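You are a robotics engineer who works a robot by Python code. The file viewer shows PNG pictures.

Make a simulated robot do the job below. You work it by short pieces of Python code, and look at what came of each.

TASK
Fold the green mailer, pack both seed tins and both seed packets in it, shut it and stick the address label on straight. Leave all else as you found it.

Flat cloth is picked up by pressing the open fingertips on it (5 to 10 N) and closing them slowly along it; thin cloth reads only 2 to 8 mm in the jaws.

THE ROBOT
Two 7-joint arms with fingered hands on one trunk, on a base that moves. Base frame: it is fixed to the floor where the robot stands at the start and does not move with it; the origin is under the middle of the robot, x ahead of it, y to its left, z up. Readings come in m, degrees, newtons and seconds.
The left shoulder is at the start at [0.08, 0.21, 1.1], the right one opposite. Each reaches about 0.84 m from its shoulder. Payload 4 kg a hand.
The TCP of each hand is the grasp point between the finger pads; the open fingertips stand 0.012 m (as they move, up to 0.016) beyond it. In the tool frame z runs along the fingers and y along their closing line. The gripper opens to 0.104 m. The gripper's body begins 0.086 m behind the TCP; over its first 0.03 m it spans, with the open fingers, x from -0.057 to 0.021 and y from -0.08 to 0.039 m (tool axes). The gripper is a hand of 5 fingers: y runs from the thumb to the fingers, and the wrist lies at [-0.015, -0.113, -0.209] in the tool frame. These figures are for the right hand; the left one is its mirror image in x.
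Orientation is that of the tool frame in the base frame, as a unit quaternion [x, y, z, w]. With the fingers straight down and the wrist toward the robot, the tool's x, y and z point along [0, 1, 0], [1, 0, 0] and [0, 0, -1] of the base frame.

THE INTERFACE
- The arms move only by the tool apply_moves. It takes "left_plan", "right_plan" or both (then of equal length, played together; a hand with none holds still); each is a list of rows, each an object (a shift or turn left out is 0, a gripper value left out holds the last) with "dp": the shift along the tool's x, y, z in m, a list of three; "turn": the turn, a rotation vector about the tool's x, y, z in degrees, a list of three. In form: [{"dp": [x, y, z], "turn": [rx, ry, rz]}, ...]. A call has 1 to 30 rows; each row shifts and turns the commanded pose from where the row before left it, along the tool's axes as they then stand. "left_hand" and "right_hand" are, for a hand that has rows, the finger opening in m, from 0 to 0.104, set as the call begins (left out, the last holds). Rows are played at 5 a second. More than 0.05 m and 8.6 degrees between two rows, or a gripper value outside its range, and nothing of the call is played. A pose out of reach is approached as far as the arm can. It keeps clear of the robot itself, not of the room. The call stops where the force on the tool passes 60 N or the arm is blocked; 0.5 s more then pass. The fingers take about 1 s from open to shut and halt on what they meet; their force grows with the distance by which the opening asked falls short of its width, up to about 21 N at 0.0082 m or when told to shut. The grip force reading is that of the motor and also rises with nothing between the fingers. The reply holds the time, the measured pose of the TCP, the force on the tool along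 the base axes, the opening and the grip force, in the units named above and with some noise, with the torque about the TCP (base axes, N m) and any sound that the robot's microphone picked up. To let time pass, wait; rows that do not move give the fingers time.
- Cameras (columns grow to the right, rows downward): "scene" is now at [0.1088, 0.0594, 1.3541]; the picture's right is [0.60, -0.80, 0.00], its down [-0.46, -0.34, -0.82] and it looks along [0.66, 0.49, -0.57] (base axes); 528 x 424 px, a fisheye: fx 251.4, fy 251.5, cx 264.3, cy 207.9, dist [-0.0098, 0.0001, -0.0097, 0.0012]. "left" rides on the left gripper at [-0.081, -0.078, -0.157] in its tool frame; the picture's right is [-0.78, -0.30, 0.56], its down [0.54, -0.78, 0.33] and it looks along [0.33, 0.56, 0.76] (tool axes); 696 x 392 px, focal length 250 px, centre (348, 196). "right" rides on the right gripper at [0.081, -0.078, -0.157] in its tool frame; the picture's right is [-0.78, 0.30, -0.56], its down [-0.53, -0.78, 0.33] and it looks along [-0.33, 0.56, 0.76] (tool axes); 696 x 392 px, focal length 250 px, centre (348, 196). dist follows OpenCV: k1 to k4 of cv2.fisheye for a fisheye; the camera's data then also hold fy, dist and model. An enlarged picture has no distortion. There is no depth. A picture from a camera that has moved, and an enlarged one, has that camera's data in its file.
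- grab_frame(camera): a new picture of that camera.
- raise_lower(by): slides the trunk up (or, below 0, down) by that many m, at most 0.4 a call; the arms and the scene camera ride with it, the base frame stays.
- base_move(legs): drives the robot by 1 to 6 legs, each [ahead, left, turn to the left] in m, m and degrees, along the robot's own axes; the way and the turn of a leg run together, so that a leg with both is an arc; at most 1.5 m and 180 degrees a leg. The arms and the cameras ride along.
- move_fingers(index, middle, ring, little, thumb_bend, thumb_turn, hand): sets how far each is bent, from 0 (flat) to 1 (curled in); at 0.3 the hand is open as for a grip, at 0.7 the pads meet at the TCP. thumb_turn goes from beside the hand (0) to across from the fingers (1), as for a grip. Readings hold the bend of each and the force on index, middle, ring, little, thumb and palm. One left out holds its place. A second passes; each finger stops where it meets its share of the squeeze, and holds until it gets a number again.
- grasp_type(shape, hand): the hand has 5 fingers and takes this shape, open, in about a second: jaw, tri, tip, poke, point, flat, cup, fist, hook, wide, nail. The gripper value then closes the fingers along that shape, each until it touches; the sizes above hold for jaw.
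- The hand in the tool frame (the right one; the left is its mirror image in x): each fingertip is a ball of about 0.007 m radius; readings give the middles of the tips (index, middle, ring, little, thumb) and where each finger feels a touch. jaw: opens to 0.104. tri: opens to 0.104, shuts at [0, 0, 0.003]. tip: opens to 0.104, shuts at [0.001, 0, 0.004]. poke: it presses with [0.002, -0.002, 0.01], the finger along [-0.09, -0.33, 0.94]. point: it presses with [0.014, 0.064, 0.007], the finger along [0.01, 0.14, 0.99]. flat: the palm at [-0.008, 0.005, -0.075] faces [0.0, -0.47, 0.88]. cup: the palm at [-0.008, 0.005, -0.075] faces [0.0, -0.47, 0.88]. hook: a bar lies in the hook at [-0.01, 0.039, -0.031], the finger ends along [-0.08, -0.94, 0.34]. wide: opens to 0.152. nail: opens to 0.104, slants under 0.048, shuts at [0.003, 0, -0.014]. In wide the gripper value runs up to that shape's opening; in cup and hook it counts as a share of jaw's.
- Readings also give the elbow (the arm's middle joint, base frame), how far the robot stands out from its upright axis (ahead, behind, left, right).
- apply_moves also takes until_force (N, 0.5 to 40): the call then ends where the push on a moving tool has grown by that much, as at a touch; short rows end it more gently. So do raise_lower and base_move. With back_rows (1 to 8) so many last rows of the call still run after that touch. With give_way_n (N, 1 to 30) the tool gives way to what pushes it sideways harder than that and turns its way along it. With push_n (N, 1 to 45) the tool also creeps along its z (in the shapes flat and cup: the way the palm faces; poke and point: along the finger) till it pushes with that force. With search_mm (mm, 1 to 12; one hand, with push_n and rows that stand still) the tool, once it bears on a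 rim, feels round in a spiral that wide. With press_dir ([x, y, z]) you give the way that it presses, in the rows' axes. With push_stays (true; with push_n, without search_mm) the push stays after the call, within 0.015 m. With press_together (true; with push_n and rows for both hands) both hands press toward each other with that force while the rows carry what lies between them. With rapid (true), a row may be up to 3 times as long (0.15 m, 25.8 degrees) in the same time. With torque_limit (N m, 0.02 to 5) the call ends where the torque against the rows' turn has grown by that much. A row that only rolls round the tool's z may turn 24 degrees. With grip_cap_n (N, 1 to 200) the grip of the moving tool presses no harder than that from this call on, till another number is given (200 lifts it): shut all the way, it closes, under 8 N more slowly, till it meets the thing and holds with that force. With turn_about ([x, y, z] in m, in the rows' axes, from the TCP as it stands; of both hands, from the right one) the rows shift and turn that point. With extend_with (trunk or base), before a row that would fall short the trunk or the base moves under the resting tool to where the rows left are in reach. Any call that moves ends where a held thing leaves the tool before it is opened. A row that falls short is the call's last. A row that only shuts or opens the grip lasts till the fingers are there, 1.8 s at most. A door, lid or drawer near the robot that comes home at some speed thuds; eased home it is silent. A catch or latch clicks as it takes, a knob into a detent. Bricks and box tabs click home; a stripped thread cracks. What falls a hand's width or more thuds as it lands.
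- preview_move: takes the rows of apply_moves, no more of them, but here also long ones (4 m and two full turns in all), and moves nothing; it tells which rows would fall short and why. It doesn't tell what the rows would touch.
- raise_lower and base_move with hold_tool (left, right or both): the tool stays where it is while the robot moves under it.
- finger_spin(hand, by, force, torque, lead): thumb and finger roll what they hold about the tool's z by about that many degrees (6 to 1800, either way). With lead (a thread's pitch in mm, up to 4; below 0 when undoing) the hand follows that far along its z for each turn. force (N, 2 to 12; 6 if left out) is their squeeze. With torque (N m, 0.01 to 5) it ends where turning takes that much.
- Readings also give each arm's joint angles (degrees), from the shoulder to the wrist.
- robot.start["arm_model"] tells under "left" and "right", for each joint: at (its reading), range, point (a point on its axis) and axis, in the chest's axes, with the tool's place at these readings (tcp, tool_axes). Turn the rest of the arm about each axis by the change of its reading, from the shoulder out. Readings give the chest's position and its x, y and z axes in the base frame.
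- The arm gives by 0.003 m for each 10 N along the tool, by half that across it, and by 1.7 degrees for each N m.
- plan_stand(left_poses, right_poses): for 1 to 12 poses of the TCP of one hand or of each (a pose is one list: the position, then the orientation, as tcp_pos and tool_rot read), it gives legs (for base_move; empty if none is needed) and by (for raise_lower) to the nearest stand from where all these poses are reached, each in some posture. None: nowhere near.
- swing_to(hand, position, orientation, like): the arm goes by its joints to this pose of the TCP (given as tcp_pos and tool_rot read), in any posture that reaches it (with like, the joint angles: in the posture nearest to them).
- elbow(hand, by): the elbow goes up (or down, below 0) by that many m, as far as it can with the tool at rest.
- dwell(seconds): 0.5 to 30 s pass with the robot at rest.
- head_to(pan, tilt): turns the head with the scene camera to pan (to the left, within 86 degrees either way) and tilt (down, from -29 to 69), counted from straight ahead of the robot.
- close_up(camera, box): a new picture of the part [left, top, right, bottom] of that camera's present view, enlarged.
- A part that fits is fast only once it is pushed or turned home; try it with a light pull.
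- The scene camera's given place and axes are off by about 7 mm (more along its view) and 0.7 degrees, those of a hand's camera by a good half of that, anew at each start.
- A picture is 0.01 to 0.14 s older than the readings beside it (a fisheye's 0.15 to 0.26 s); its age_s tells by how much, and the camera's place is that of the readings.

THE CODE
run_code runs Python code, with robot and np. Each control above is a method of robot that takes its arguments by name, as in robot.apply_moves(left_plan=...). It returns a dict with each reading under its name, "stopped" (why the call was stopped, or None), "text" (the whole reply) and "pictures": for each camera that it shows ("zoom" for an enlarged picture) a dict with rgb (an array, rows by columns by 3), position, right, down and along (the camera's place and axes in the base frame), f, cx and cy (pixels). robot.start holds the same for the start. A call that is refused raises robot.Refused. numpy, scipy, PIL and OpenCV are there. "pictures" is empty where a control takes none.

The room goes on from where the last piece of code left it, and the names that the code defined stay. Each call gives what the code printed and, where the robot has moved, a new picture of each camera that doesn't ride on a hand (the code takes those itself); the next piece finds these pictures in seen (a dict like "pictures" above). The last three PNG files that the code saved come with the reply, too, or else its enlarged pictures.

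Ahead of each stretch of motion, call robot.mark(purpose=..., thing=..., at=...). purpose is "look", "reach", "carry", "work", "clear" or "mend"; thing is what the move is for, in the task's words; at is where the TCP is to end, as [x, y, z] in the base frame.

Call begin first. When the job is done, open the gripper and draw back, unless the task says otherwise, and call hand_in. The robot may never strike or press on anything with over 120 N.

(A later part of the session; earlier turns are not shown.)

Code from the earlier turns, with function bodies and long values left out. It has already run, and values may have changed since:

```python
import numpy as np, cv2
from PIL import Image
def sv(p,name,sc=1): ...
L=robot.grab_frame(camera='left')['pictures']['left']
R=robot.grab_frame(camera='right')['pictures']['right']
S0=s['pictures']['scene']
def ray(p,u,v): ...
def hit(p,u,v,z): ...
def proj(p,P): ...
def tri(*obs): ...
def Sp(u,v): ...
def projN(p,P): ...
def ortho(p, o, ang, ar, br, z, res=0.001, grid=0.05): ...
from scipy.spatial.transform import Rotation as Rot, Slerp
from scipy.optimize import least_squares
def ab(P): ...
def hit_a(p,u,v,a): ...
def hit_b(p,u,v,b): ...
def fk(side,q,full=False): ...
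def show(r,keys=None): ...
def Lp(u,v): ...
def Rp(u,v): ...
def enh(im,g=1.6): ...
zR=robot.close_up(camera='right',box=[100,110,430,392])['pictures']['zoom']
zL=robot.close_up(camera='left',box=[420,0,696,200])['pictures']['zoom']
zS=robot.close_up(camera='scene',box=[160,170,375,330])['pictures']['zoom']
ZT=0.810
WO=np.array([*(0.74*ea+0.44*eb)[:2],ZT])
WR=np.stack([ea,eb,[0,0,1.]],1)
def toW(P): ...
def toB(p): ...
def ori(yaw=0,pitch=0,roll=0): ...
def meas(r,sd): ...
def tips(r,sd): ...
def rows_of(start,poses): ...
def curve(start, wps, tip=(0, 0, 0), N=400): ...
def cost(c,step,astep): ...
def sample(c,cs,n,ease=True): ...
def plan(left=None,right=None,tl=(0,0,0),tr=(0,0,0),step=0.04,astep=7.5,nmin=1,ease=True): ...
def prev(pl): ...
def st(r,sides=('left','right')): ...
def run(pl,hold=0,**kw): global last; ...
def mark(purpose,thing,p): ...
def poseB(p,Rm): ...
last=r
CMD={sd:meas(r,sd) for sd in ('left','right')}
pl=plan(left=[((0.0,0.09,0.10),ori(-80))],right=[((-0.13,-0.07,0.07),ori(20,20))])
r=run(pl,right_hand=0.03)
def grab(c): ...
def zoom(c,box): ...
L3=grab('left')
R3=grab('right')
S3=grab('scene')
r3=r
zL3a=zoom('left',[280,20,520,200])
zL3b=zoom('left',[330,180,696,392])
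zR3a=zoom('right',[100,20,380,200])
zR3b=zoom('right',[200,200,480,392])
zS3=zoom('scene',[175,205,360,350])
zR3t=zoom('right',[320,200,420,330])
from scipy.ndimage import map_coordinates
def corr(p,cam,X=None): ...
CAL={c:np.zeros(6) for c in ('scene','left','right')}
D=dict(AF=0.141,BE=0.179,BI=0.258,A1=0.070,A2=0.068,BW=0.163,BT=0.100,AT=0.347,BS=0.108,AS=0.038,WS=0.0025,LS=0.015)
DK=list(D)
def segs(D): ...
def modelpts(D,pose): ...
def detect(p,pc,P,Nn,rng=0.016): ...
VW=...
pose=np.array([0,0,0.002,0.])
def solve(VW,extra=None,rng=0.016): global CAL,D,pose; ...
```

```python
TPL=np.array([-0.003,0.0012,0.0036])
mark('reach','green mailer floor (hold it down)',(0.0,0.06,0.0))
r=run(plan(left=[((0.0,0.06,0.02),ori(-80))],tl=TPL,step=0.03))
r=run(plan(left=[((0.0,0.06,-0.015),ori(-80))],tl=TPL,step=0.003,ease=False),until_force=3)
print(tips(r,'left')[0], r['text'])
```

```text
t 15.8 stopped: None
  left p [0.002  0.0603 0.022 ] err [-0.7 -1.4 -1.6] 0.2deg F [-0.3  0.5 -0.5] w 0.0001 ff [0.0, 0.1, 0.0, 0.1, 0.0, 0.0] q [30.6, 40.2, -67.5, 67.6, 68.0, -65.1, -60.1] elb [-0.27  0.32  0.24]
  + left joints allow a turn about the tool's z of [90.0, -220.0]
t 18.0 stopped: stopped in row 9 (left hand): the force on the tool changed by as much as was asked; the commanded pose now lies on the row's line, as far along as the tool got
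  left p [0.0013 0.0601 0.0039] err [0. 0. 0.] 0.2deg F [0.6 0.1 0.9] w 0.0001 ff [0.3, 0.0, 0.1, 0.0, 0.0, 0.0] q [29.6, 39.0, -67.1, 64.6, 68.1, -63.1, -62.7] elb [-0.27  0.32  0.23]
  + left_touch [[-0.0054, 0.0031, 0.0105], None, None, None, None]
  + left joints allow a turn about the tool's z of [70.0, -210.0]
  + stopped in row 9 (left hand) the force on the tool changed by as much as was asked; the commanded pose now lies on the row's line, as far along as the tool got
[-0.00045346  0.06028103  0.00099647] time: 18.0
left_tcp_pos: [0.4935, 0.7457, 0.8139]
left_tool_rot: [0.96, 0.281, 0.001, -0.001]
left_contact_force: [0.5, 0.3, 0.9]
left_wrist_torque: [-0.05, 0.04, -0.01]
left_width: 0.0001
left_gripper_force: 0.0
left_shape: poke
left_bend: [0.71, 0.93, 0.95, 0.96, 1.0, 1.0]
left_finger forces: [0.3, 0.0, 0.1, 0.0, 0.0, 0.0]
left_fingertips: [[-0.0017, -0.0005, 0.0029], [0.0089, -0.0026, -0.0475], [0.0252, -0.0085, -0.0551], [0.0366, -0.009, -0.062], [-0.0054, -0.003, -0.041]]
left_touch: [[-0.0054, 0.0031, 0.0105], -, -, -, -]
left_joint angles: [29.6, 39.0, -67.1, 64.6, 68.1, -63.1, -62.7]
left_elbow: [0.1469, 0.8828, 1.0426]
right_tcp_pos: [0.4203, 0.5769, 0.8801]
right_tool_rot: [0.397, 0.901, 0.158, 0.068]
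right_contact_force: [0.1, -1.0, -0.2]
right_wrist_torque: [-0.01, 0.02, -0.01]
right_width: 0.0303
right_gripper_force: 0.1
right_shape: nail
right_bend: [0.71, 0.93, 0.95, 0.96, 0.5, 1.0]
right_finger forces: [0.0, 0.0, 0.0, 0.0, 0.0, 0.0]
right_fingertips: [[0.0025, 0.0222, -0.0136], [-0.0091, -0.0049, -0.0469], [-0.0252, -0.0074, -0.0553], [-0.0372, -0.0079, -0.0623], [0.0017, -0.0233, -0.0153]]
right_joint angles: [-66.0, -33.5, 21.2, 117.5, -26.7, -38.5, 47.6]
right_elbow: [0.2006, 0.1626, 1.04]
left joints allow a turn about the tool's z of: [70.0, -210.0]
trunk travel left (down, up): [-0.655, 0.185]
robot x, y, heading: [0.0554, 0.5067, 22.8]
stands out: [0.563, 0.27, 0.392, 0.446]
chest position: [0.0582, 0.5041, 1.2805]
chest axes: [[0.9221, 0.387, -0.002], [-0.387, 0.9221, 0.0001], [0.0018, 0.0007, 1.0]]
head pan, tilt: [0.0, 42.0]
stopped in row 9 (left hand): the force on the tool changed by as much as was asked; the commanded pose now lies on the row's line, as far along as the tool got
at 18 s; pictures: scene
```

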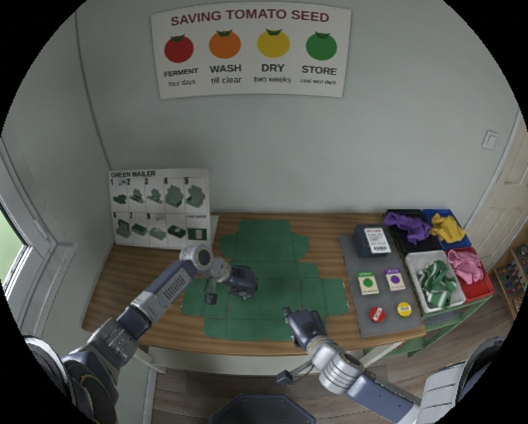

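```python
r4=r
L4=grab('left');R4=grab('right')
zL4a=zoom('left',[300,60,696,300]); zL4t=zoom('left',[310,190,400,270]); zR4a=zoom('right',[200,20,400,160]); 
u,v=proj(corr(R4,'right'),toB(tips(r4,'left')[0])); zR4t=zoom('right',[u-40,v-45,u+40,v+20])
def over(p,cam,pts,rad=0.007,sc=1.5,g=1.3,cal=None):
    pc=corr(p,cam,cal); im=np.ascontiguousarray(np.array(Image.fromarray(enh(p['rgb'],g)).resize((int(p['rgb'].shape[1]*sc),int(p['rgb'].shape[0]*sc)),Image.LANCZOS)))
    for P in pts:
        B=toB(P); u,v=proj(pc,B); dd=(B-pc['position'])@pc['along']
        cv2.circle(im,(int((u+.5)*sc),int((v+.5)*sc)),max(2,int(rad/dd*pc['f']*sc)),(255,0,0),1,cv2.LINE_AA); cv2.circle(im,(int((u+.5)*sc),int((v+.5)*sc)),2,(255,255,0),-1)
    return im
def save(im,n): Image.fromarray(im).save(n)
Z6=np.zeros(6)
save(over(zR3t,'right',tips(r3,'right')[[0,4]],cal=Z6),'z1.png')
save(over(zL4t,'left',tips(r4,'left')[[0,4]],cal=Z6,g=2),'z2.png')
save(over(zR4t,'right',tips(r4,'left')[[0,4]],cal=Z6),'z3.png')
```

```text
at 18 s; pictures: z1.png, z2.png, z3.png
```

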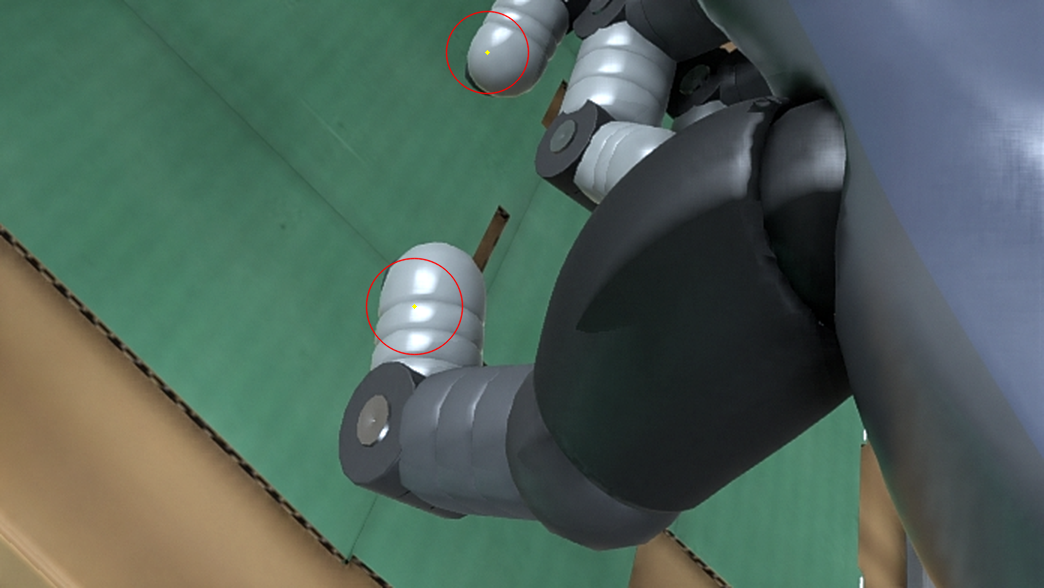

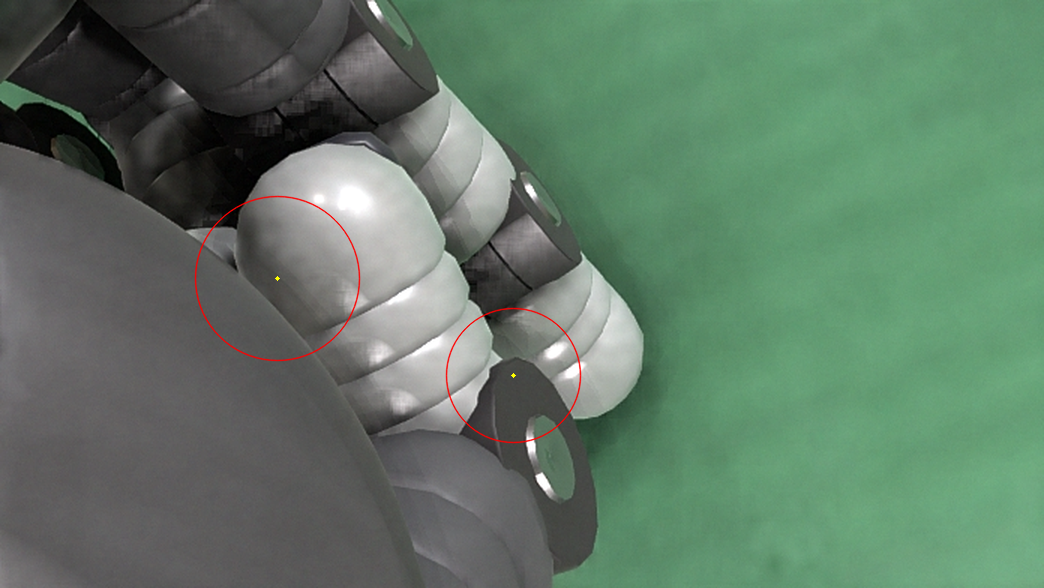

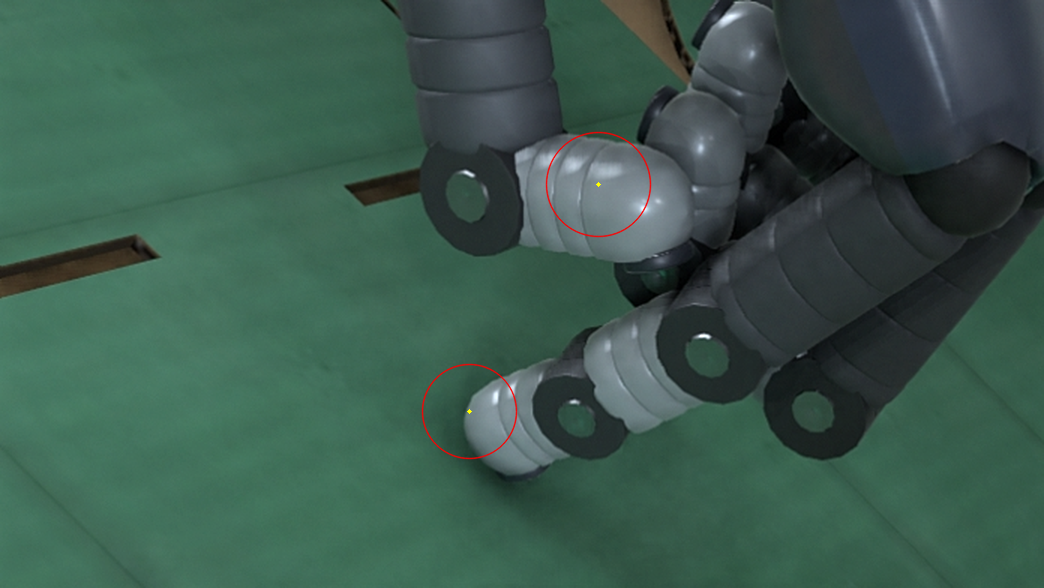

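```python
TO=[('right',zR3t,434/1.5,294/1.5,tips(r3,'right')[4]),('right',zR3t,506/1.5,59/1.5,tips(r3,'right')[0]),
    ('left',zL4t,338/1.5,243/1.5,tips(r4,'left')[4]),('left',zL4t,577/1.5,353/1.5,tips(r4,'left')[0]),
    ('right',zR4t,514/1.5,424/1.5,tips(r4,'left')[0]),('right',zR4t,637/1.5,203/1.5,tips(r4,'left')[4])]
def extra(cal,ps,pr=False):
    o=[(ps[2]+0.0066)/0.0006]
    for c,p,u,v,P in TO:
        pc=corr(p,c,cal[c]); e=np.cross(toB(P)-pc['position'],ray(pc,u,v)); o+=list(e/0.001)
        if pr: print(c,np.linalg.norm(e).round(4))
    return o
VW2=[('right',zR),('left',zL),('scene',zS),('left',zL3a),('left',zL3b),('right',zR3a),('right',zR3b),('scene',zS3),('left',L),('right',R),('left',zL4a)]
solve(VW2,extra,0.008);solve(VW2,extra,0.006); _=extra(CAL,pose,True)
def orthoW(p,cam,ar,br,z,res=0.0006,grid=0.05,g=1.6): return enh(ortho(corr(p,cam),WO,np.degrees(np.arctan2(WR[1,0],WR[0,0])),ar,br,ZT+z,res,grid),g)
save(orthoW(zS3,'scene',(-0.2,0.38),(-0.3,0.3),pose[2]),'a.png')
```

```text
right 71 0.37 0.09
left 30 0.34 -0.21
scene 67 0.52 0.19
left 31 0.39 -0.22
left 13 0.64 0.19
right 39 0.4 0.03
right 21 0.38 0.37
scene 77 0.48 -0.06
left 26 0.87 -0.73
right 12 0.49 0.65
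left 9 0.56 0.02
pose [ 0.0047  0.0003 -0.0079  0.007 ] [0.0004 0.0005 0.0007 0.0013]
{'AF': np.float64(0.1452), 'BE': np.float64(0.1845), 'BI': np.float64(0.2652), 'A1': np.float64(0.0709), 'A2': np.float64(0.0685), 'BW': np.float64(0.1689), 'BT': np.float64(0.1027), 'AT': np.float64(0.3564), 'BS': np.float64(0.108), 'AS': np.float64(0.038), 'WS': np.float64(0.0025), 'LS': np.float64(0.015)}
scene [-5.2 -3.9  0.5] [ 0.13  0.44 -0.41]
left [-5.7  4.7 12.1] [-0.07 -0.09  0.09]
right [-2.9 -1.1 -8. ] [-0.04 -0.15  0.  ]
right 70 0.39 0.11
left 30 0.39 -0.21
scene 65 0.56 0.17
left 31 0.36 -0.2
left 13 0.65 0.14
right 25 0.41 -0.12
right 20 0.42 0.39
scene 78 0.53 0.02
left 27 0.66 -0.59
right 12 0.6 0.61
left 9 0.56 -0.03
pose [ 0.0044  0.0006 -0.0077  0.0073] [0.0005 0.0005 0.0007 0.0013]
{'AF': np.float64(0.145), 'BE': np.float64(0.1843), 'BI': np.float64(0.2648), 'A1': np.float64(0.0708), 'A2': np.float64(0.0685), 'BW': np.float64(0.1685), 'BT': np.float64(0.1024), 'AT': np.float64(0.3559), 'BS': np.float64(0.108), 'AS': np.float64(0.038), 'WS': np.float64(0.0025), 'LS': np.float64(0.015)}
scene [-5.3 -3.8  1. ] [ 0.12  0.42 -0.42]
left [-5.7  4.6 11.9] [-0.09 -0.08  0.12]
right [-2.3 -1.3 -7.9] [-0.07 -0.26 -0.01]
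right 0.0006
right 0.001
left 0.0006
left 0.0007
right 0.0009
right 0.0007
at 18 s; pictures: a.png
```

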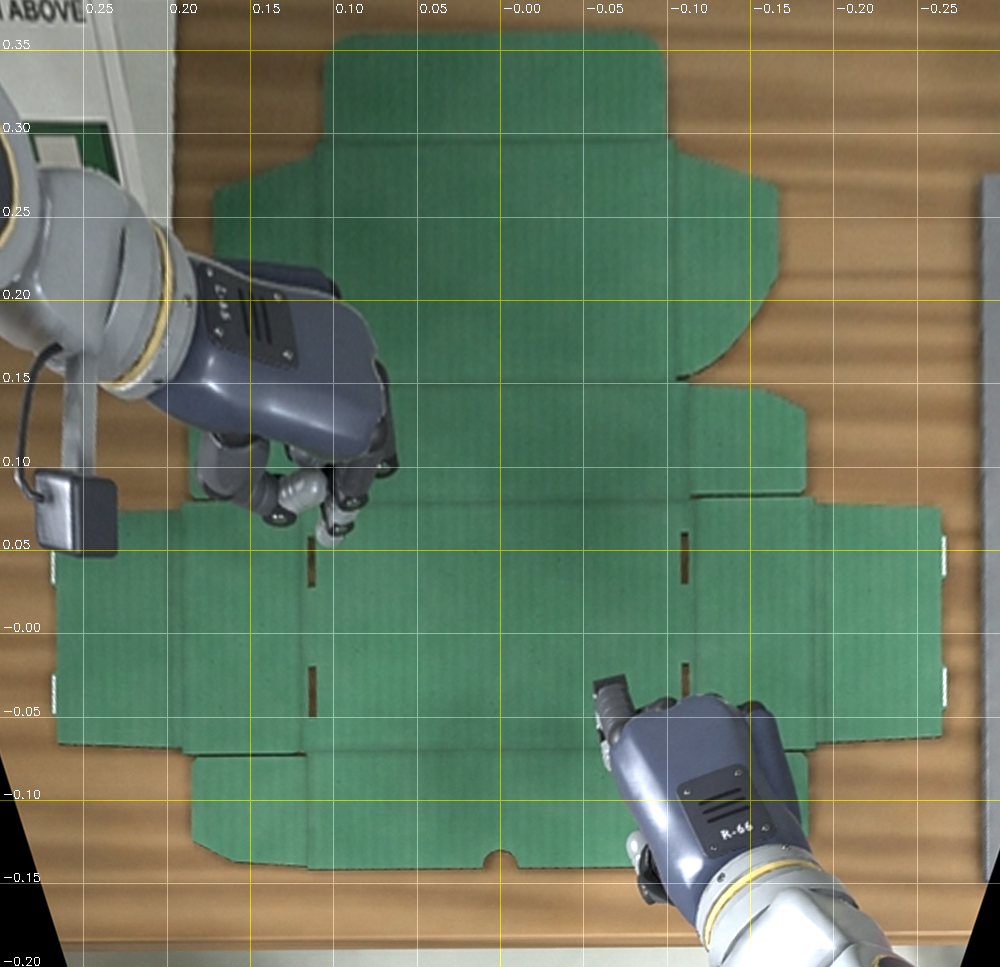

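```python
def reframe(a,b,z,yaw):
    global WO,WR,ZT,CMD
    old={sd:(toB(CMD[sd][0]),WR@CMD[sd][1]) for sd in CMD}
    WO=toB((a,b,z)); ZT=WO[2]; WR=WR@Rot.from_euler('z',yaw).as_matrix()
    CMD={sd:(toW(old[sd][0]),WR.T@old[sd][1]) for sd in old}
reframe(0.0044,0.0006,-0.009,0.0073); print(WO,CMD)
def zoomat(cam,P,half=40,base=None):
    b=base or grab(cam); u,v=proj(corr(b,cam),toB(P)); H,Wd=b['rgb'].shape[:2]
    hv=half if cam=='scene' else half*392/696
    u=np.clip(u,half,Wd-half); v=np.clip(v,hv,H-hv)
    return zoom(cam,[u-half,v-hv,u+half,v+hv])
T=tips(last,'right'); print(T)
z=zoomat('left',T[4],60); save(over(z,'left',T[[0,4]],g=2),'z1.png')
pR,RR_=meas(r3,'right')
def hit_tool(p,cam,u,v,pose_,x):
    pc=corr(p,cam); o=pose_[1].T@(toW(pc['position'])-pose_[0]); d=pose_[1].T@WR.T@ray(pc,u,v); return o+d*(x-o[0])/d[0]
for x in (0.008,0.010,0.012): print(hit_tool(zR3t,'right',372/1.5,420/1.5,(pR,RR_),x))
```

```text
[0.5191256  0.69193087 0.801     ] {'left': (array([-0.00266411,  0.05950373,  0.0129    ]), array([[ 9.86049133e-01,  1.66454518e-01,  2.81363124e-54],
       [ 1.66454518e-01, -9.86049133e-01, -3.91734099e-53],
       [-3.26265223e-54,  3.65417050e-53, -1.00000000e+00]])), 'right': (array([-0.13491179, -0.06961701,  0.079     ]), array([[-3.35151335e-01,  8.85344847e-01,  3.22239172e-01],
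       [ 9.42164308e-01,  3.14939236e-01,  1.14628508e-01],
       [-3.41129766e-17,  3.42020143e-01, -9.39692621e-01]]))}
[[-0.12130071 -0.05971976  0.09942856]
 [-0.15206096 -0.08302251  0.12153397]
 [-0.15156604 -0.09995371  0.12854177]
 [-0.15022353 -0.11223105  0.13492258]
 [-0.16192632 -0.07495392  0.08559885]]
[ 0.008      -0.0447633  -0.02011018]
[ 0.01       -0.04569355 -0.02373884]
[ 0.012      -0.04662381 -0.0273675 ]
at 18 s; pictures: z1.png
```

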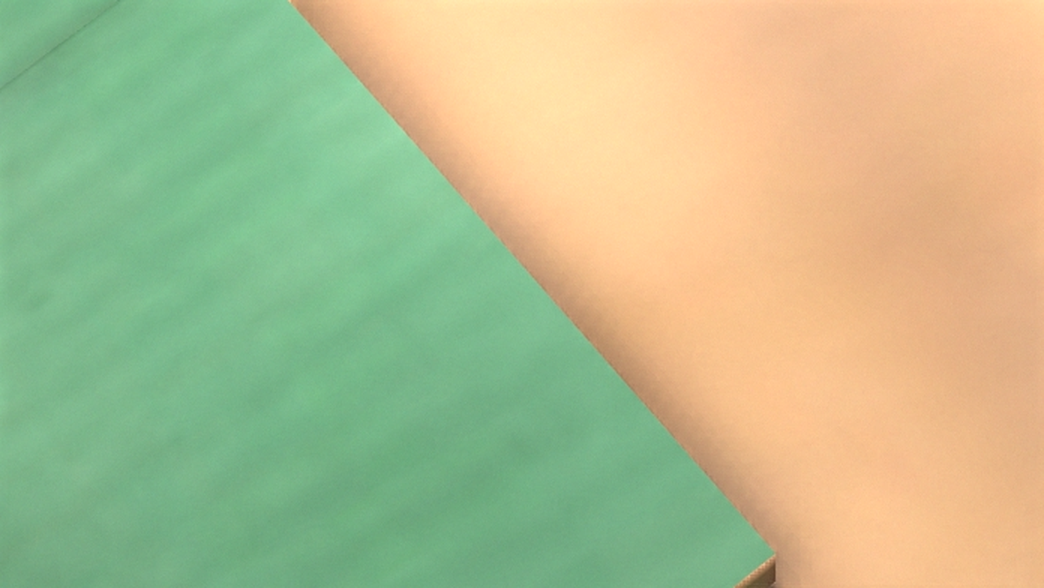

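```python
TTH=np.array([0.0017,-0.0233,-0.0153])
mark('work','green mailer floor (hold it down)',CMD['left'][0])
r=run({'left':[CMD['left']]*4},push_n=9,push_stays=True)
Q=ori(25,11)
mark('reach','green mailer, front wall',(-0.14,-0.05,0.0))
r=run(plan(right=[((-0.158,-0.065,0.016),Q)],tr=TTH,step=0.025))
r=run(plan(right=[((-0.158,-0.065,0.002),Q)],tr=TTH,step=0.002,ease=False),until_force=2.5)
T=tips(r,'right'); print(T[[0,4]],r['right_fingertips'][4],r['left_contact_force'])
z=zoomat('left',T[4],50); save(over(z,'left',T[[0,4]],g=1.3),'z1.png')
z=zoomat('right',T[4],50); save(over(z,'right',T[[0,4]],g=1.3),'z2.png')
```

```text
t 19.0 stopped: None
  left p [-0.0014  0.0586  0.012 ] err [0. 0. 0.] 0.3deg F [-1.1 -2.6 10. ] w 0.0001 ff [9.7, 0.1, 0.0, 0.0, 0.0, 0.0] q [29.5, 38.8, -66.8, 64.0, 68.5, -62.9, -63.5] elb [-0.27  0.32  0.24]
  + left_mean force [0.75, -1.39, 6.25]
  + left_still pressing with 9
  + left_touch [[-0.0057, 0.0034, 0.0102], None, None, None, None]
  + right_mean force [-0.42, -0.14, -0.12]
  + left joints allow a turn about the tool's z of [70.0, -210.0]
t 20.1 stopped: None
  right p [-0.1339 -0.0546  0.0056] err [0.  1.  0.2] 0.5deg F [ 0.5 -0.2  0.1] w 0.0303 ff [0.0, 0.1, 0.1, 0.1, 0.0, 0.0] q [-76.8, -28.1, 30.7, 104.4, -12.1, -37.0, 36.4] elb [-0.47 -0.35  0.22]
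  + left_still pressing with 9
  + left_touch [[-0.005, 0.0035, 0.0112], None, None, None, None]
  + right joints allow a turn about the tool's z of [250.0, -30.0]
t 21.9 stopped: stopped in row 7 (right hand): the force on the tool changed by as much as was asked; the commanded pose now lies on the row's line, as far along as the tool got
  right p [-0.1369 -0.0534 -0.0035] err [0. 0. 0.] 0.5deg F [-0.2 -0.   1.6] w 0.0303 ff [0.1, 0.1, 0.0, 0.1, 0.9, 0.0] q [-75.8, -27.5, 29.4, 102.7, -13.6, -35.6, 37.3] elb [-0.47 -0.35  0.22]
  + left_still pressing with 9
  + left_touch [[-0.0048, 0.0031, 0.0116], None, None, None, None]
  + right_touch [None, None, None, None, [-0.0001, -0.0459, -0.0109]]
  + right joints allow a turn about the tool's z of [260.0, -30.0]
  + stopped in row 7 (right hand) the force on the tool changed by as much as was asked; the commanded pose now lies on the row's line, as far along as the tool got
[[-0.12053709 -0.04310531  0.01406738]
 [-0.16094307 -0.06293298  0.00713916]] [0.0017, -0.0233, -0.0153] [-0.7, -1.9, 9.4]
at 22 s; pictures: scene, z1.png, z2.png
```

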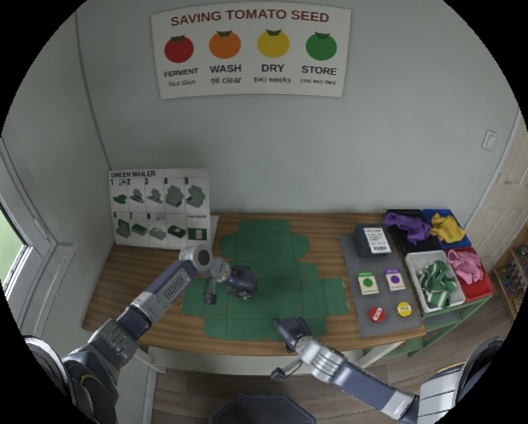

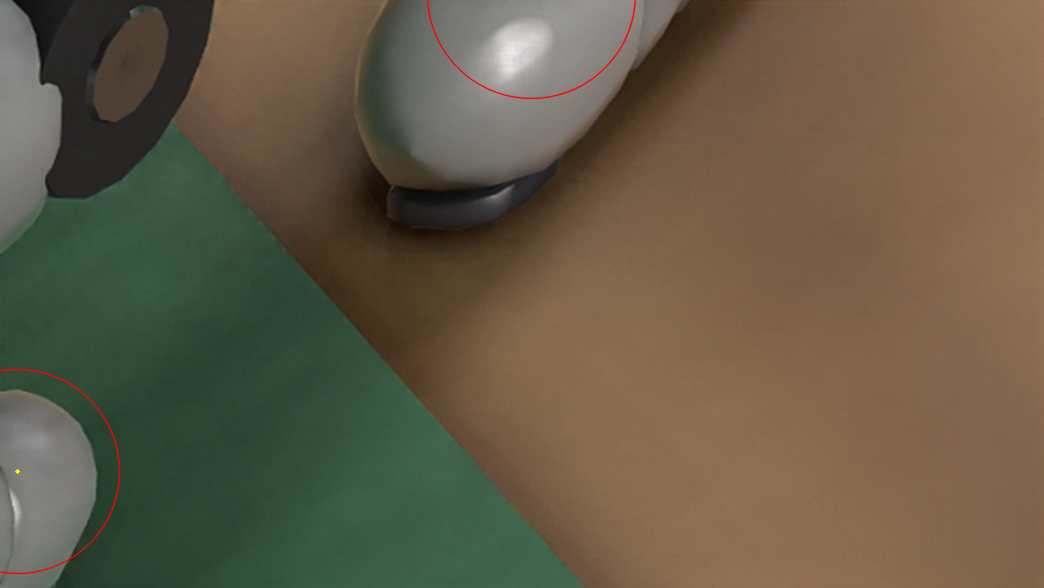

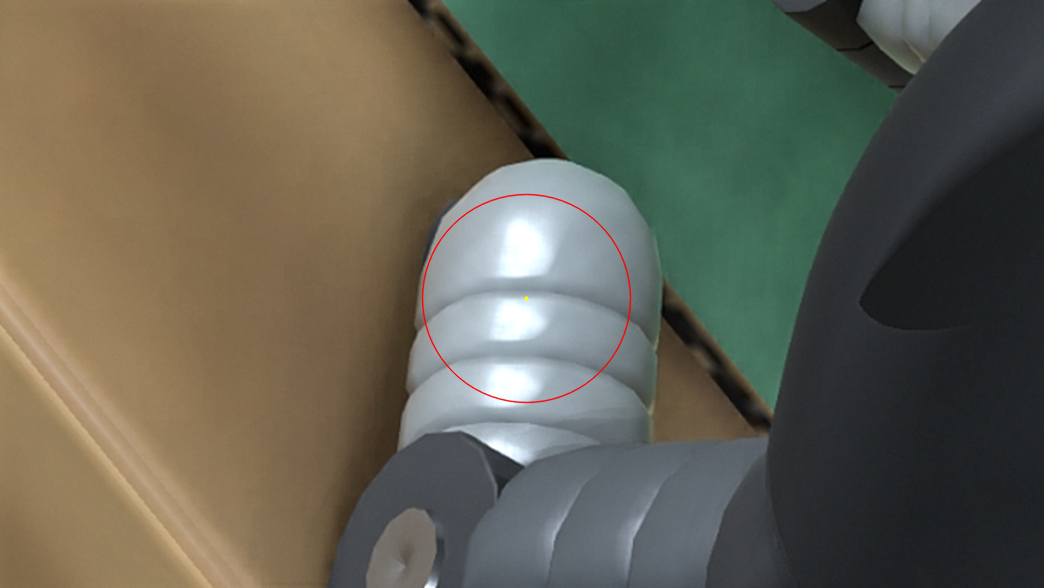

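```python
Q=ori(25,7)
p0=CMD['right'][0]+CMD['right'][1]@TTH
mark('work','green mailer, front wall',(-0.125,-0.05,0.0))
r=run(plan(right=[(p0+[0.005,0,0],Q)],tr=TTH,nmin=4,ease=False),push_n=3)
print(tips(r,'right')[[0,4]],r['right_fingertips'][4])
p0=CMD['right'][0]+CMD['right'][1]@TTH
r=run(plan(right=[(p0+[0.012,0.002,-0.0007],Q)],tr=TTH,step=0.0015,ease=False),until_force=4)
T=tips(r,'right'); print(T[[0,4]],r['right_fingertips'][4],r['left_contact_force'])
z=zoomat('left',T[4],50); save(over(z,'left',T[[0,4]],g=1.3),'z1.png')
z=zoomat('right',T[4],50); save(over(z,'right',T[[0,4]],g=1.3),'z2.png')
```

```text
t 23.2 stopped: None
  right p [-0.1316 -0.0535 -0.0053] err [0. 0. 0.] 0.3deg F [0.1 0.2 1. ] w 0.0298 ff [0.1, 0.0, 0.1, 0.0, 1.4, 0.0] q [-79.8, -25.4, 34.8, 102.4, -6.9, -41.1, 31.3] elb [-0.46 -0.34  0.21]
  + left_still pressing with 9
  + left_touch [[-0.0054, 0.0005, 0.0109], None, None, None, None]
  + right_touch [None, None, None, None, [-0.0022, -0.0257, -0.0071]]
  + right joints allow a turn about the tool's z of [220.0, -30.0]
[[-0.11418202 -0.04265214  0.01087499]
 [-0.15457489 -0.06362701  0.00708939]] [0.0006, -0.0234, -0.0153]
t 24.6 stopped: stopped in row 5 (right hand): the force on the tool changed by as much as was asked; the commanded pose now lies on the row's line, as far along as the tool got
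  right p [-0.1284 -0.0532 -0.0063] err [0. 0. 0.] 0.3deg F [-1.2 -1.1  0.8] w 0.0297 ff [0.0, 0.1, 0.0, 0.0, 0.6, 0.1] q [-79.9, -25.0, 35.5, 102.1, -6.4, -41.1, 30.5] elb [-0.46 -0.34  0.21]
  + left_still pressing with 9
  + left_touch [[-0.0067, -0.0066, 0.007], None, None, None, None]
  + right_touch [None, None, None, None, [-0.0024, -0.0222, -0.0076]]
  + right joints allow a turn about the tool's z of [220.0, -30.0]
  + stopped in row 5 (right hand) the force on the tool changed by as much as was asked; the commanded pose now lies on the row's line, as far along as the tool got
[[-0.11092682 -0.04239986  0.00987499]
 [-0.15194403 -0.06266644  0.00495426]] [0.0015, -0.0238, -0.0142] [1.8, -1.2, 8.7]
at 25 s; pictures: scene, z1.png, z2.png
```

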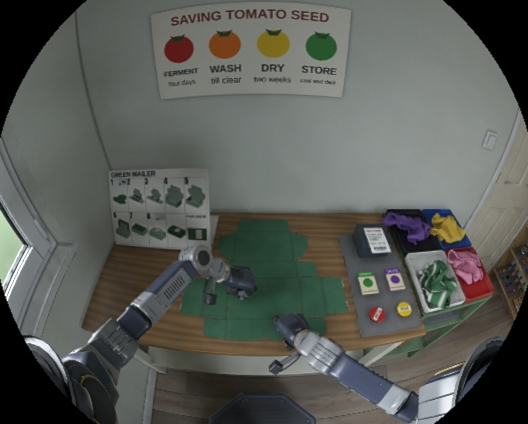

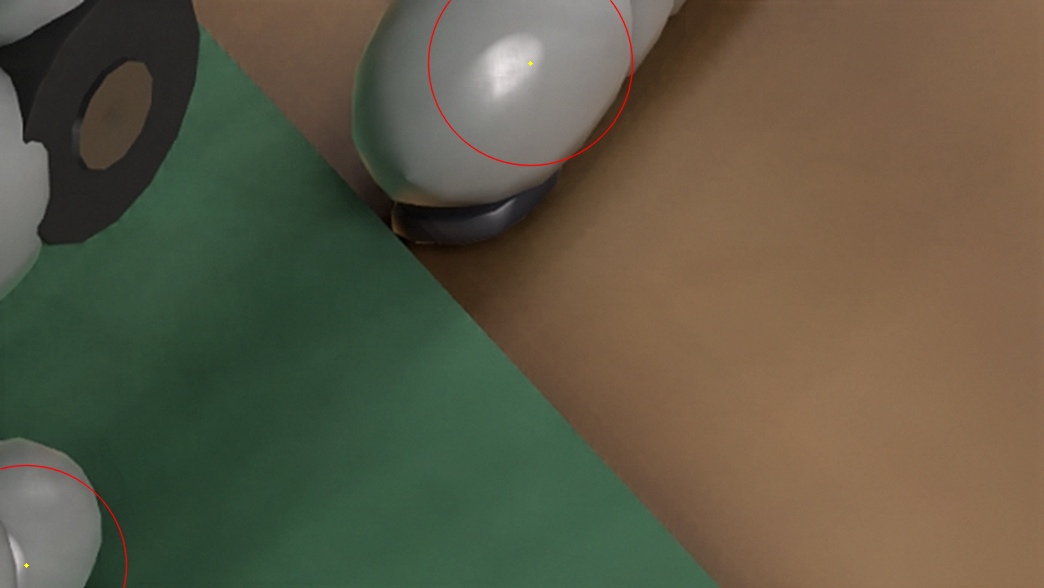

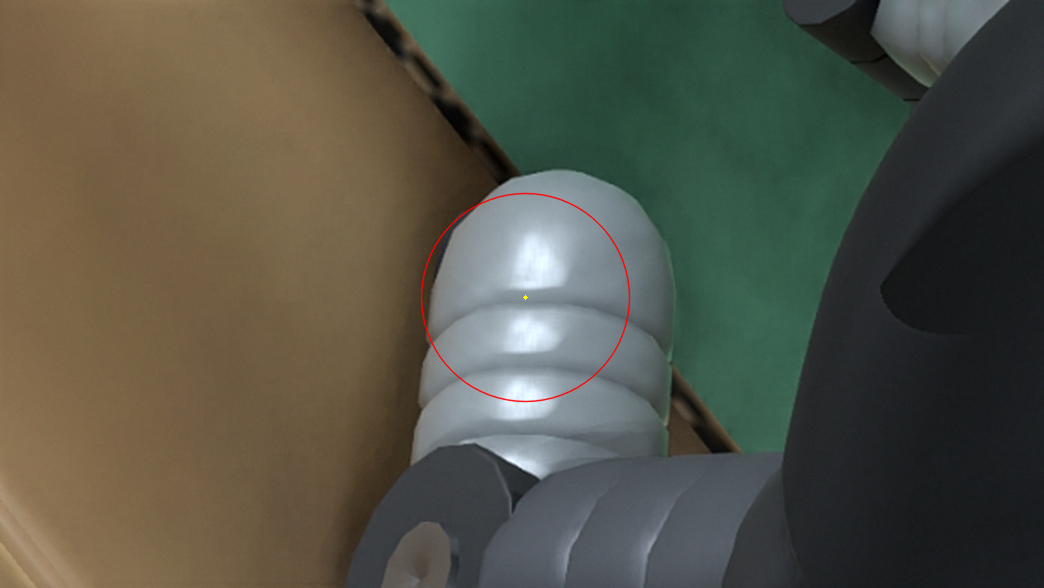

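```python
print(last['left_fingertips'][0])
p0=CMD['right'][0]+CMD['right'][1]@TTH
pd=[float(x) for x in Q.T@np.array([1,0,0.])]
r=run(plan(right=[(p0+[0.0015,0,0],Q)],tr=TTH,nmin=2,ease=False))
r=run(plan(right=[(p0+[0.0035,0,0.012],Q)],tr=TTH,step=0.0015,ease=False),push_n=4,press_dir=pd)
def look(P,half=50,cams=('left','right'),g=1.3):
    for i,c in enumerate(cams):
        z=zoomat(c,P,half); save(over(z,c,[],g=g,sc=1.5 if c!='scene' else 1.8),'z%d.png'%i)
T=tips(r,'right'); print(T[[0,4]],r['right_fingertips'][4],r['left_contact_force'])
look(T[4],70)
```

```text
[-0.0041, -0.0077, -0.0011]
t 25.2 stopped: None
  right p [-0.1278 -0.0531 -0.0065] err [-0.9  0.2 -0.2] 0.3deg F [-3.1 -0.2  3.4] w 0.03 ff [0.1, 0.1, 0.0, 0.0, 5.0, 0.0] q [-80.1, -24.7, 35.9, 101.8, -6.0, -41.1, 30.1] elb [-0.46 -0.34  0.22]
  + left_still pressing with 9
  + left_touch [[-0.0073, -0.0073, 0.0067], None, None, None, None]
  + right_touch [None, None, None, None, [-0.0019, -0.0217, -0.0071]]
  + right joints allow a turn about the tool's z of [220.0, -30.0]
t 27.5 stopped: None
  right p [-0.1209 -0.0536  0.0046] err [0. 0. 0.] 0.3deg F [0.4 0.7 0.2] w 0.03 ff [0.1, 0.0, 0.0, 0.0, 0.0, 0.0] q [-80.8, -24.2, 38.1, 103.4, -3.9, -43.0, 27.5] elb [-0.46 -0.34  0.21]
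  + left_still pressing with 9
  + left_touch [[-0.0076, -0.0081, 0.0073], None, None, None, None]
  + right joints allow a turn about the tool's z of [220.0, -30.0]
[[-0.1034669  -0.04273102  0.02077499]
 [-0.14448412 -0.06299761  0.01585426]] [0.0015, -0.0238, -0.0142] [1.9, -1.0, 9.4]
at 27 s; pictures: scene, z0.png, z1.png
```

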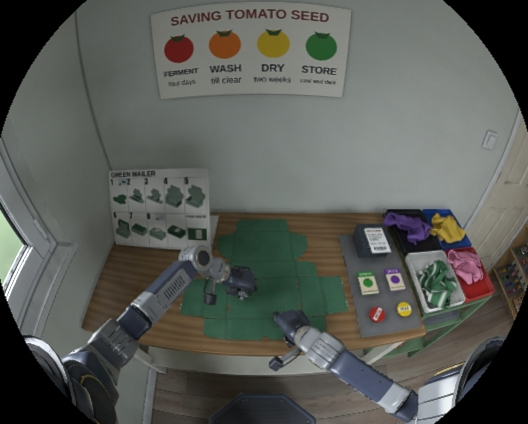

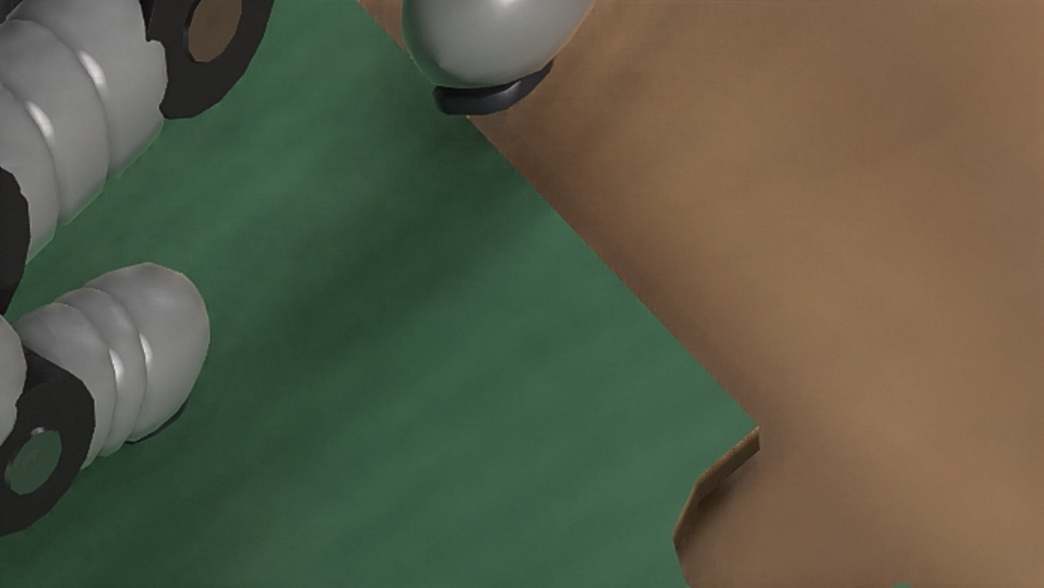

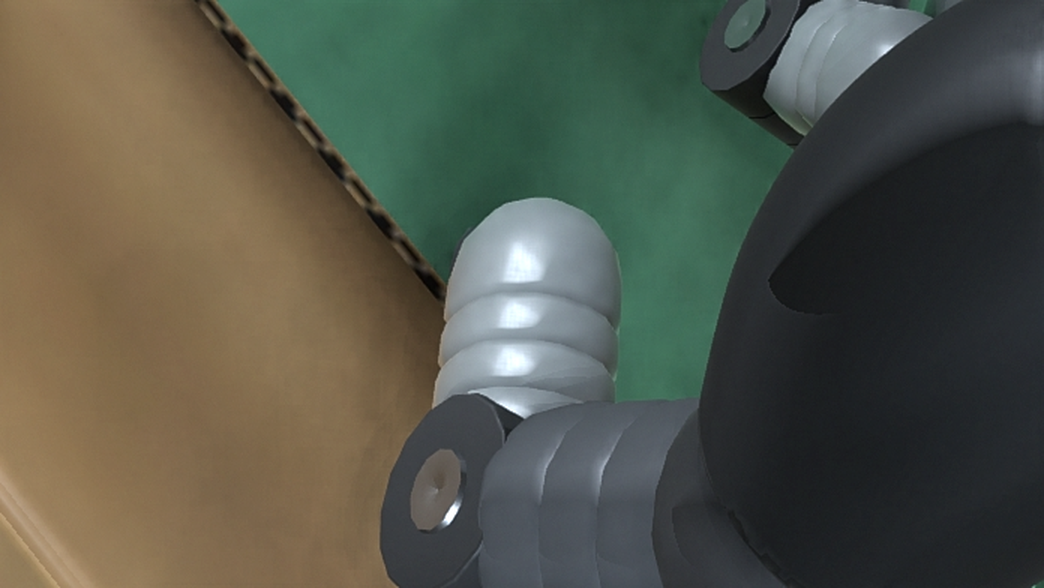

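```python
print(last['left_fingertips'][0],last['left_bend'])
za=zoomat('left',(-0.12,0.12,0),130); zb=zoomat('right',(-0.13,0.10,0),90); zc=zoomat('left',(-0.14,0.0,0),45)
save(over(za,'left',[(-0.145,0.11,0.0015),(-0.12,0.1843,0.0015),(-0.0745,0.114,0.0015),(-0.145,0.05,0.0015)],rad=0.002,g=1.6),'z0.png')
save(over(zb,'right',[(-0.145,0.11,0.0015),(-0.12,0.1843,0.0015),(-0.0745,0.114,0.0015),(-0.145,0.05,0.0015)],rad=0.002),'z1.png')
save(over(zc,'left',[(-0.145,0.012,0.0015),(-0.145,-0.012,0.0015)],rad=0.001,g=1.6),'z2.png')
```

```text
[-0.0037, -0.0092, -0.001] [0.75, 0.93, 0.95, 0.96, 1.0, 1.0]
at 27 s; pictures: z0.png, z1.png, z2.png
```

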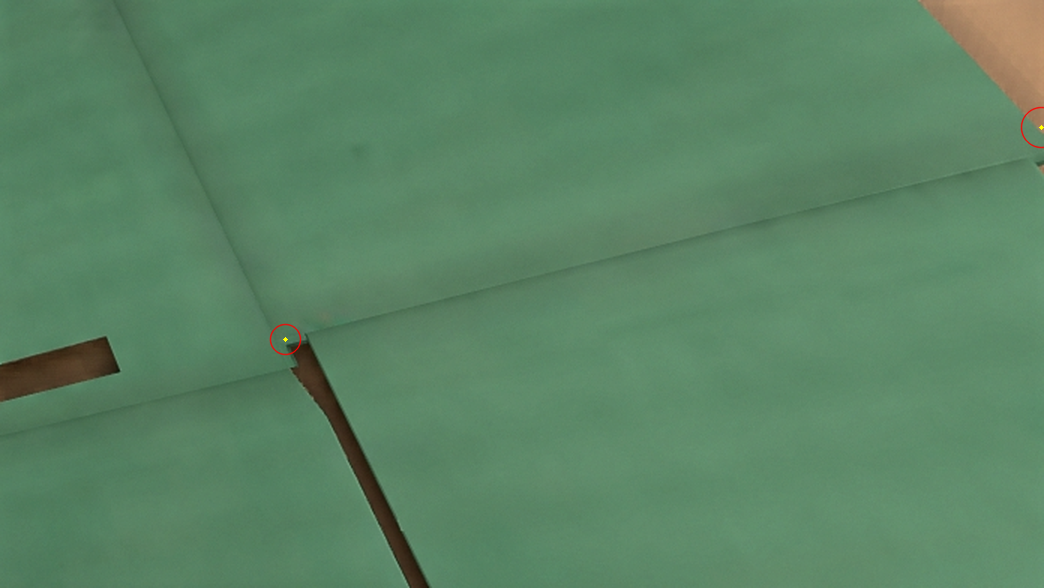

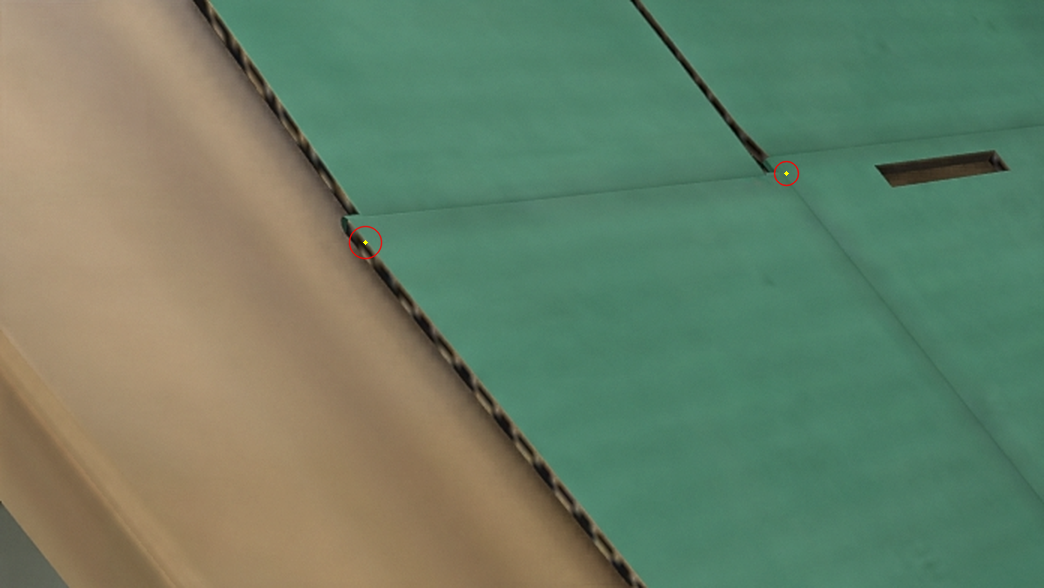

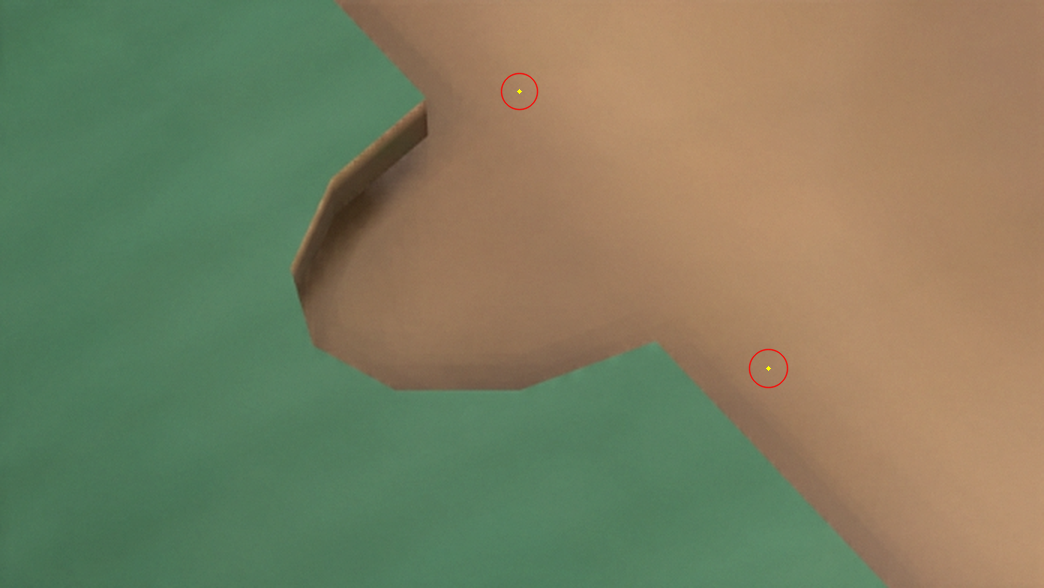

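```python
def fitpose(views,p0,rng=0.012,sel=None):
    ps=np.array(p0,float)
    for it in range(2):
        P,Nn=modelpts(D,ps); obs=[[o for o in detect(p,corr(p,c),P,Nn,rng if it==0 else 0.005) if sel is None or sel(modelpts(D,np.zeros(4))[0][o[0]])] for c,p in views]
        H=[[toW(hit(corr(p,c),u,v,ZT+ps[2])) for i,u,v in ob] for (c,p),ob in zip(views,obs)]
        def res(x):
            P,Nn=modelpts(D,np.array([x[0],x[1],ps[2],x[2]])); return np.array([(h-P[o[0]])@Nn[o[0]]/0.001 for ob,hh in zip(obs,H) for o,h in zip(ob,hh)])
        sol=least_squares(res,[ps[0],ps[1],ps[3]],loss='soft_l1',x_scale=0.01); ps[[0,1,3]]=sol.x
    print('n',len(sol.fun),'rms',np.std(sol.fun).round(2),'pose',ps[:2].round(4),np.degrees(ps[3]).round(2)); return ps
zS5=zoom('scene',[175,205,360,350])
bp=fitpose([('scene',zS5)],[0,0,0.0015,0])
save(orthoW(zS5,'scene',(-0.24,0.38),(-0.3,0.3),0.0),'a.png')
TIR=np.array([0.006,0.059,0.003])
CMD['left']=meas(last,'left')
pl=plan(left=[(CMD['left'][0]+[0,0,0.025],CMD['left'][1]),((-0.03,0.03,0.06),ori(-25))],
        right=[((-0.10,-0.08,0.06),ori(20,5)),((-0.06,-0.22,0.13),ori(-30,-15)),((-0.02,-0.24,0.09),ori(-90,-65))],tr=TIR)
prev(pl)
```

```text
n 76 rms 0.36 pose [0.0032 0.0027] 1.31
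21 rows: every row is in reach
left fingertips at the last pose, as now bent (base frame): [[0.469, 0.705, 0.858], [0.475, 0.718, 0.904], [0.471, 0.734, 0.913], [0.47, 0.746, 0.919], [0.475, 0.703, 0.898]]
right fingertips at the last pose, as now bent (base frame): [[0.591, 0.461, 0.932], [0.588, 0.439, 0.97], [0.576, 0.428, 0.976], [0.567, 0.417, 0.98], [0.584, 0.478, 0.973]]
at 27 s; pictures: scene, a.png
```

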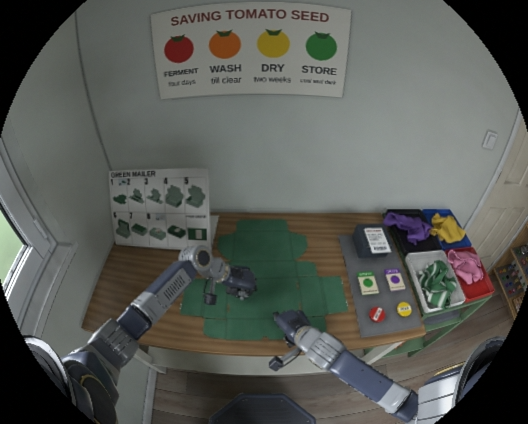

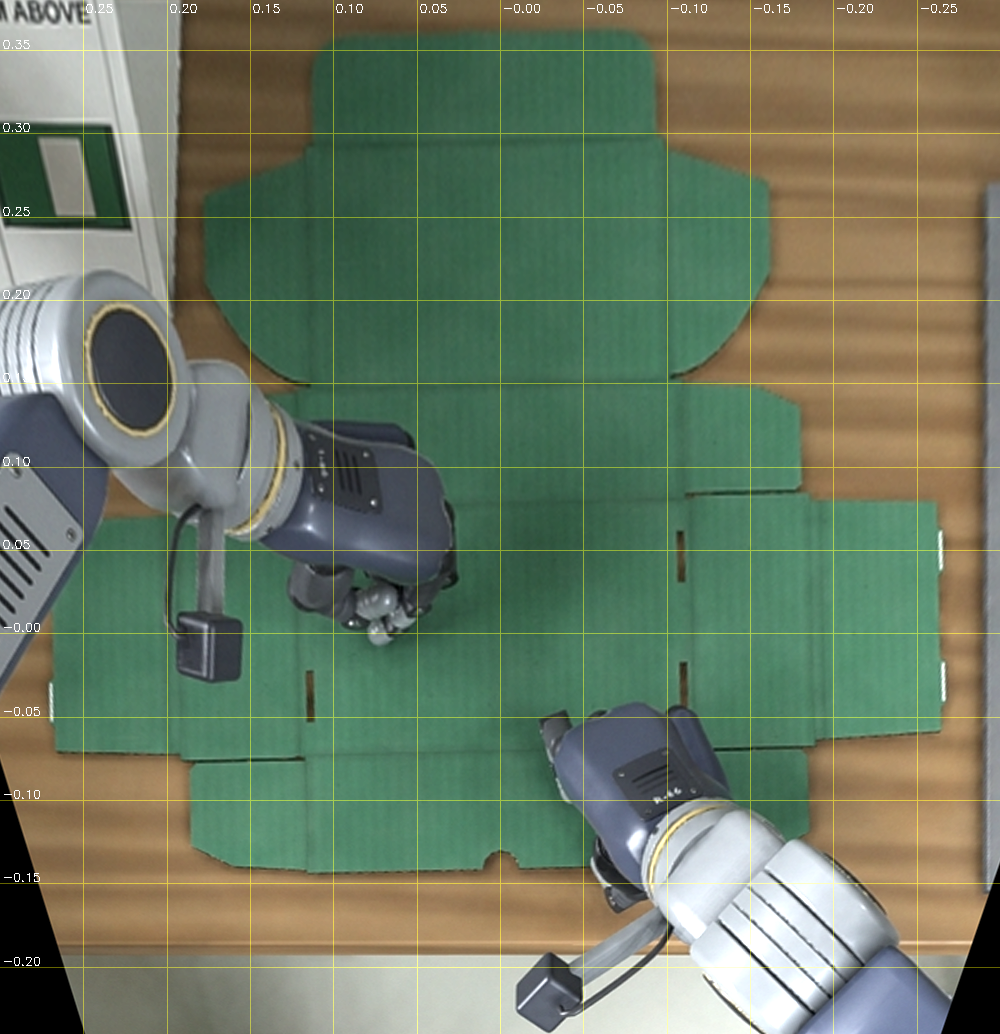

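```python
mark('reach','green mailer floor and back wall',(-0.03,0.03,0.06))
r=run(pl)
r=robot.grasp_type(shape='jaw',hand='left')
r=robot.move_fingers(index=0.3,middle=0.3,ring=0.3,little=0.3,thumb_bend=0.3,thumb_turn=0.0,hand='right'); last=r; st(r)
print(r['right_shape'],r['right_fingertips'],r['right_bend']); print(r['left_fingertips'])
TR=tips(r,'right')
za=zoomat('left',TR[0]+[0,-0.03,0.03],120); zb=zoomat('scene',TR[0]+[0,-0.03,0.05],45); zc=zoom('right',[250,120,520,320])
r6=r; z6=(za,zb,zc)
save(over(za,'left',TR,g=1.6),'z0.png');save(over(zb,'scene',TR,sc=1.8),'z1.png');save(over(zc,'right',TR),'z2.png')
```

```text
t 32.1 stopped: None
  left p [-0.0317  0.0309  0.0555] err [-1.7  0.9 -4.5] 0.3deg F [0.5 0.1 0. ] w 0.0001 ff [0.0, 0.0, 0.0, 0.0, 0.0, 0.0] q [31.6, 18.1, -67.2, 93.9, 8.5, -64.6, 13.9] elb [-0.36  0.28  0.19]
  right p [-0.0271 -0.2176  0.1453] err [-1.1  0.2  0.6] 0.4deg F [ 0.6 -0.4 -0.1] w 0.03 ff [0.1, 0.1, 0.0, 0.0, 0.1, 0.0] q [-19.8, 72.9, 99.7, 80.2, -62.2, -103.4, 26.5] elb [-0.16 -0.09  0.39]
  + left joints allow a turn about the tool's z of [180.0, -170.0]
  + right joints allow a turn about the tool's z of [70.0, -130.0]
t 34.4 stopped: None
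  left p [-0.0317  0.0307  0.0558] err [-1.7  0.7 -4.2] 0.3deg F [-0.6  0.3  0.3] w 0.0975 ff [0.0, 0.0, 0.1, 0.0, 0.0, 0.1] q [31.5, 18.2, -67.2, 93.9, 8.6, -64.6, 14.0] elb [-0.36  0.28  0.19]
  right p [-0.0272 -0.2174  0.1454] err [-1.2  0.4  0.7] 0.4deg F [ 0.2  0.5 -0.6] w 0.0553 ff [0.1, 0.1, 0.0, 0.0, 0.0, 0.0] q [-20.0, 72.9, 99.6, 80.3, -62.2, -103.4, 26.4] elb [-0.16 -0.09  0.39]
  + left_mean force [-0.13, 0.24, -0.28]
  + right_mean force [0.19, -0.02, -0.02]
fingers [[0.0054, 0.0189, -0.005], [-0.0098, 0.0058, -0.0242], [-0.0257, -0.0007, -0.0304], [-0.0381, -0.0035, -0.0423], [0.014, -0.0495, 0.0023]] [0.68, 0.79, 0.81, 0.83, 0.38, 0.93]
[[-0.0062, 0.058, 0.0029], [0.0105, 0.0586, 0.0041], [0.0265, 0.0586, 0.0003], [0.0429, 0.0572, -0.0193], [-0.0002, -0.0602, 0.0016]]
at 35 s; pictures: scene, z0.png, z1.png, z2.png
```

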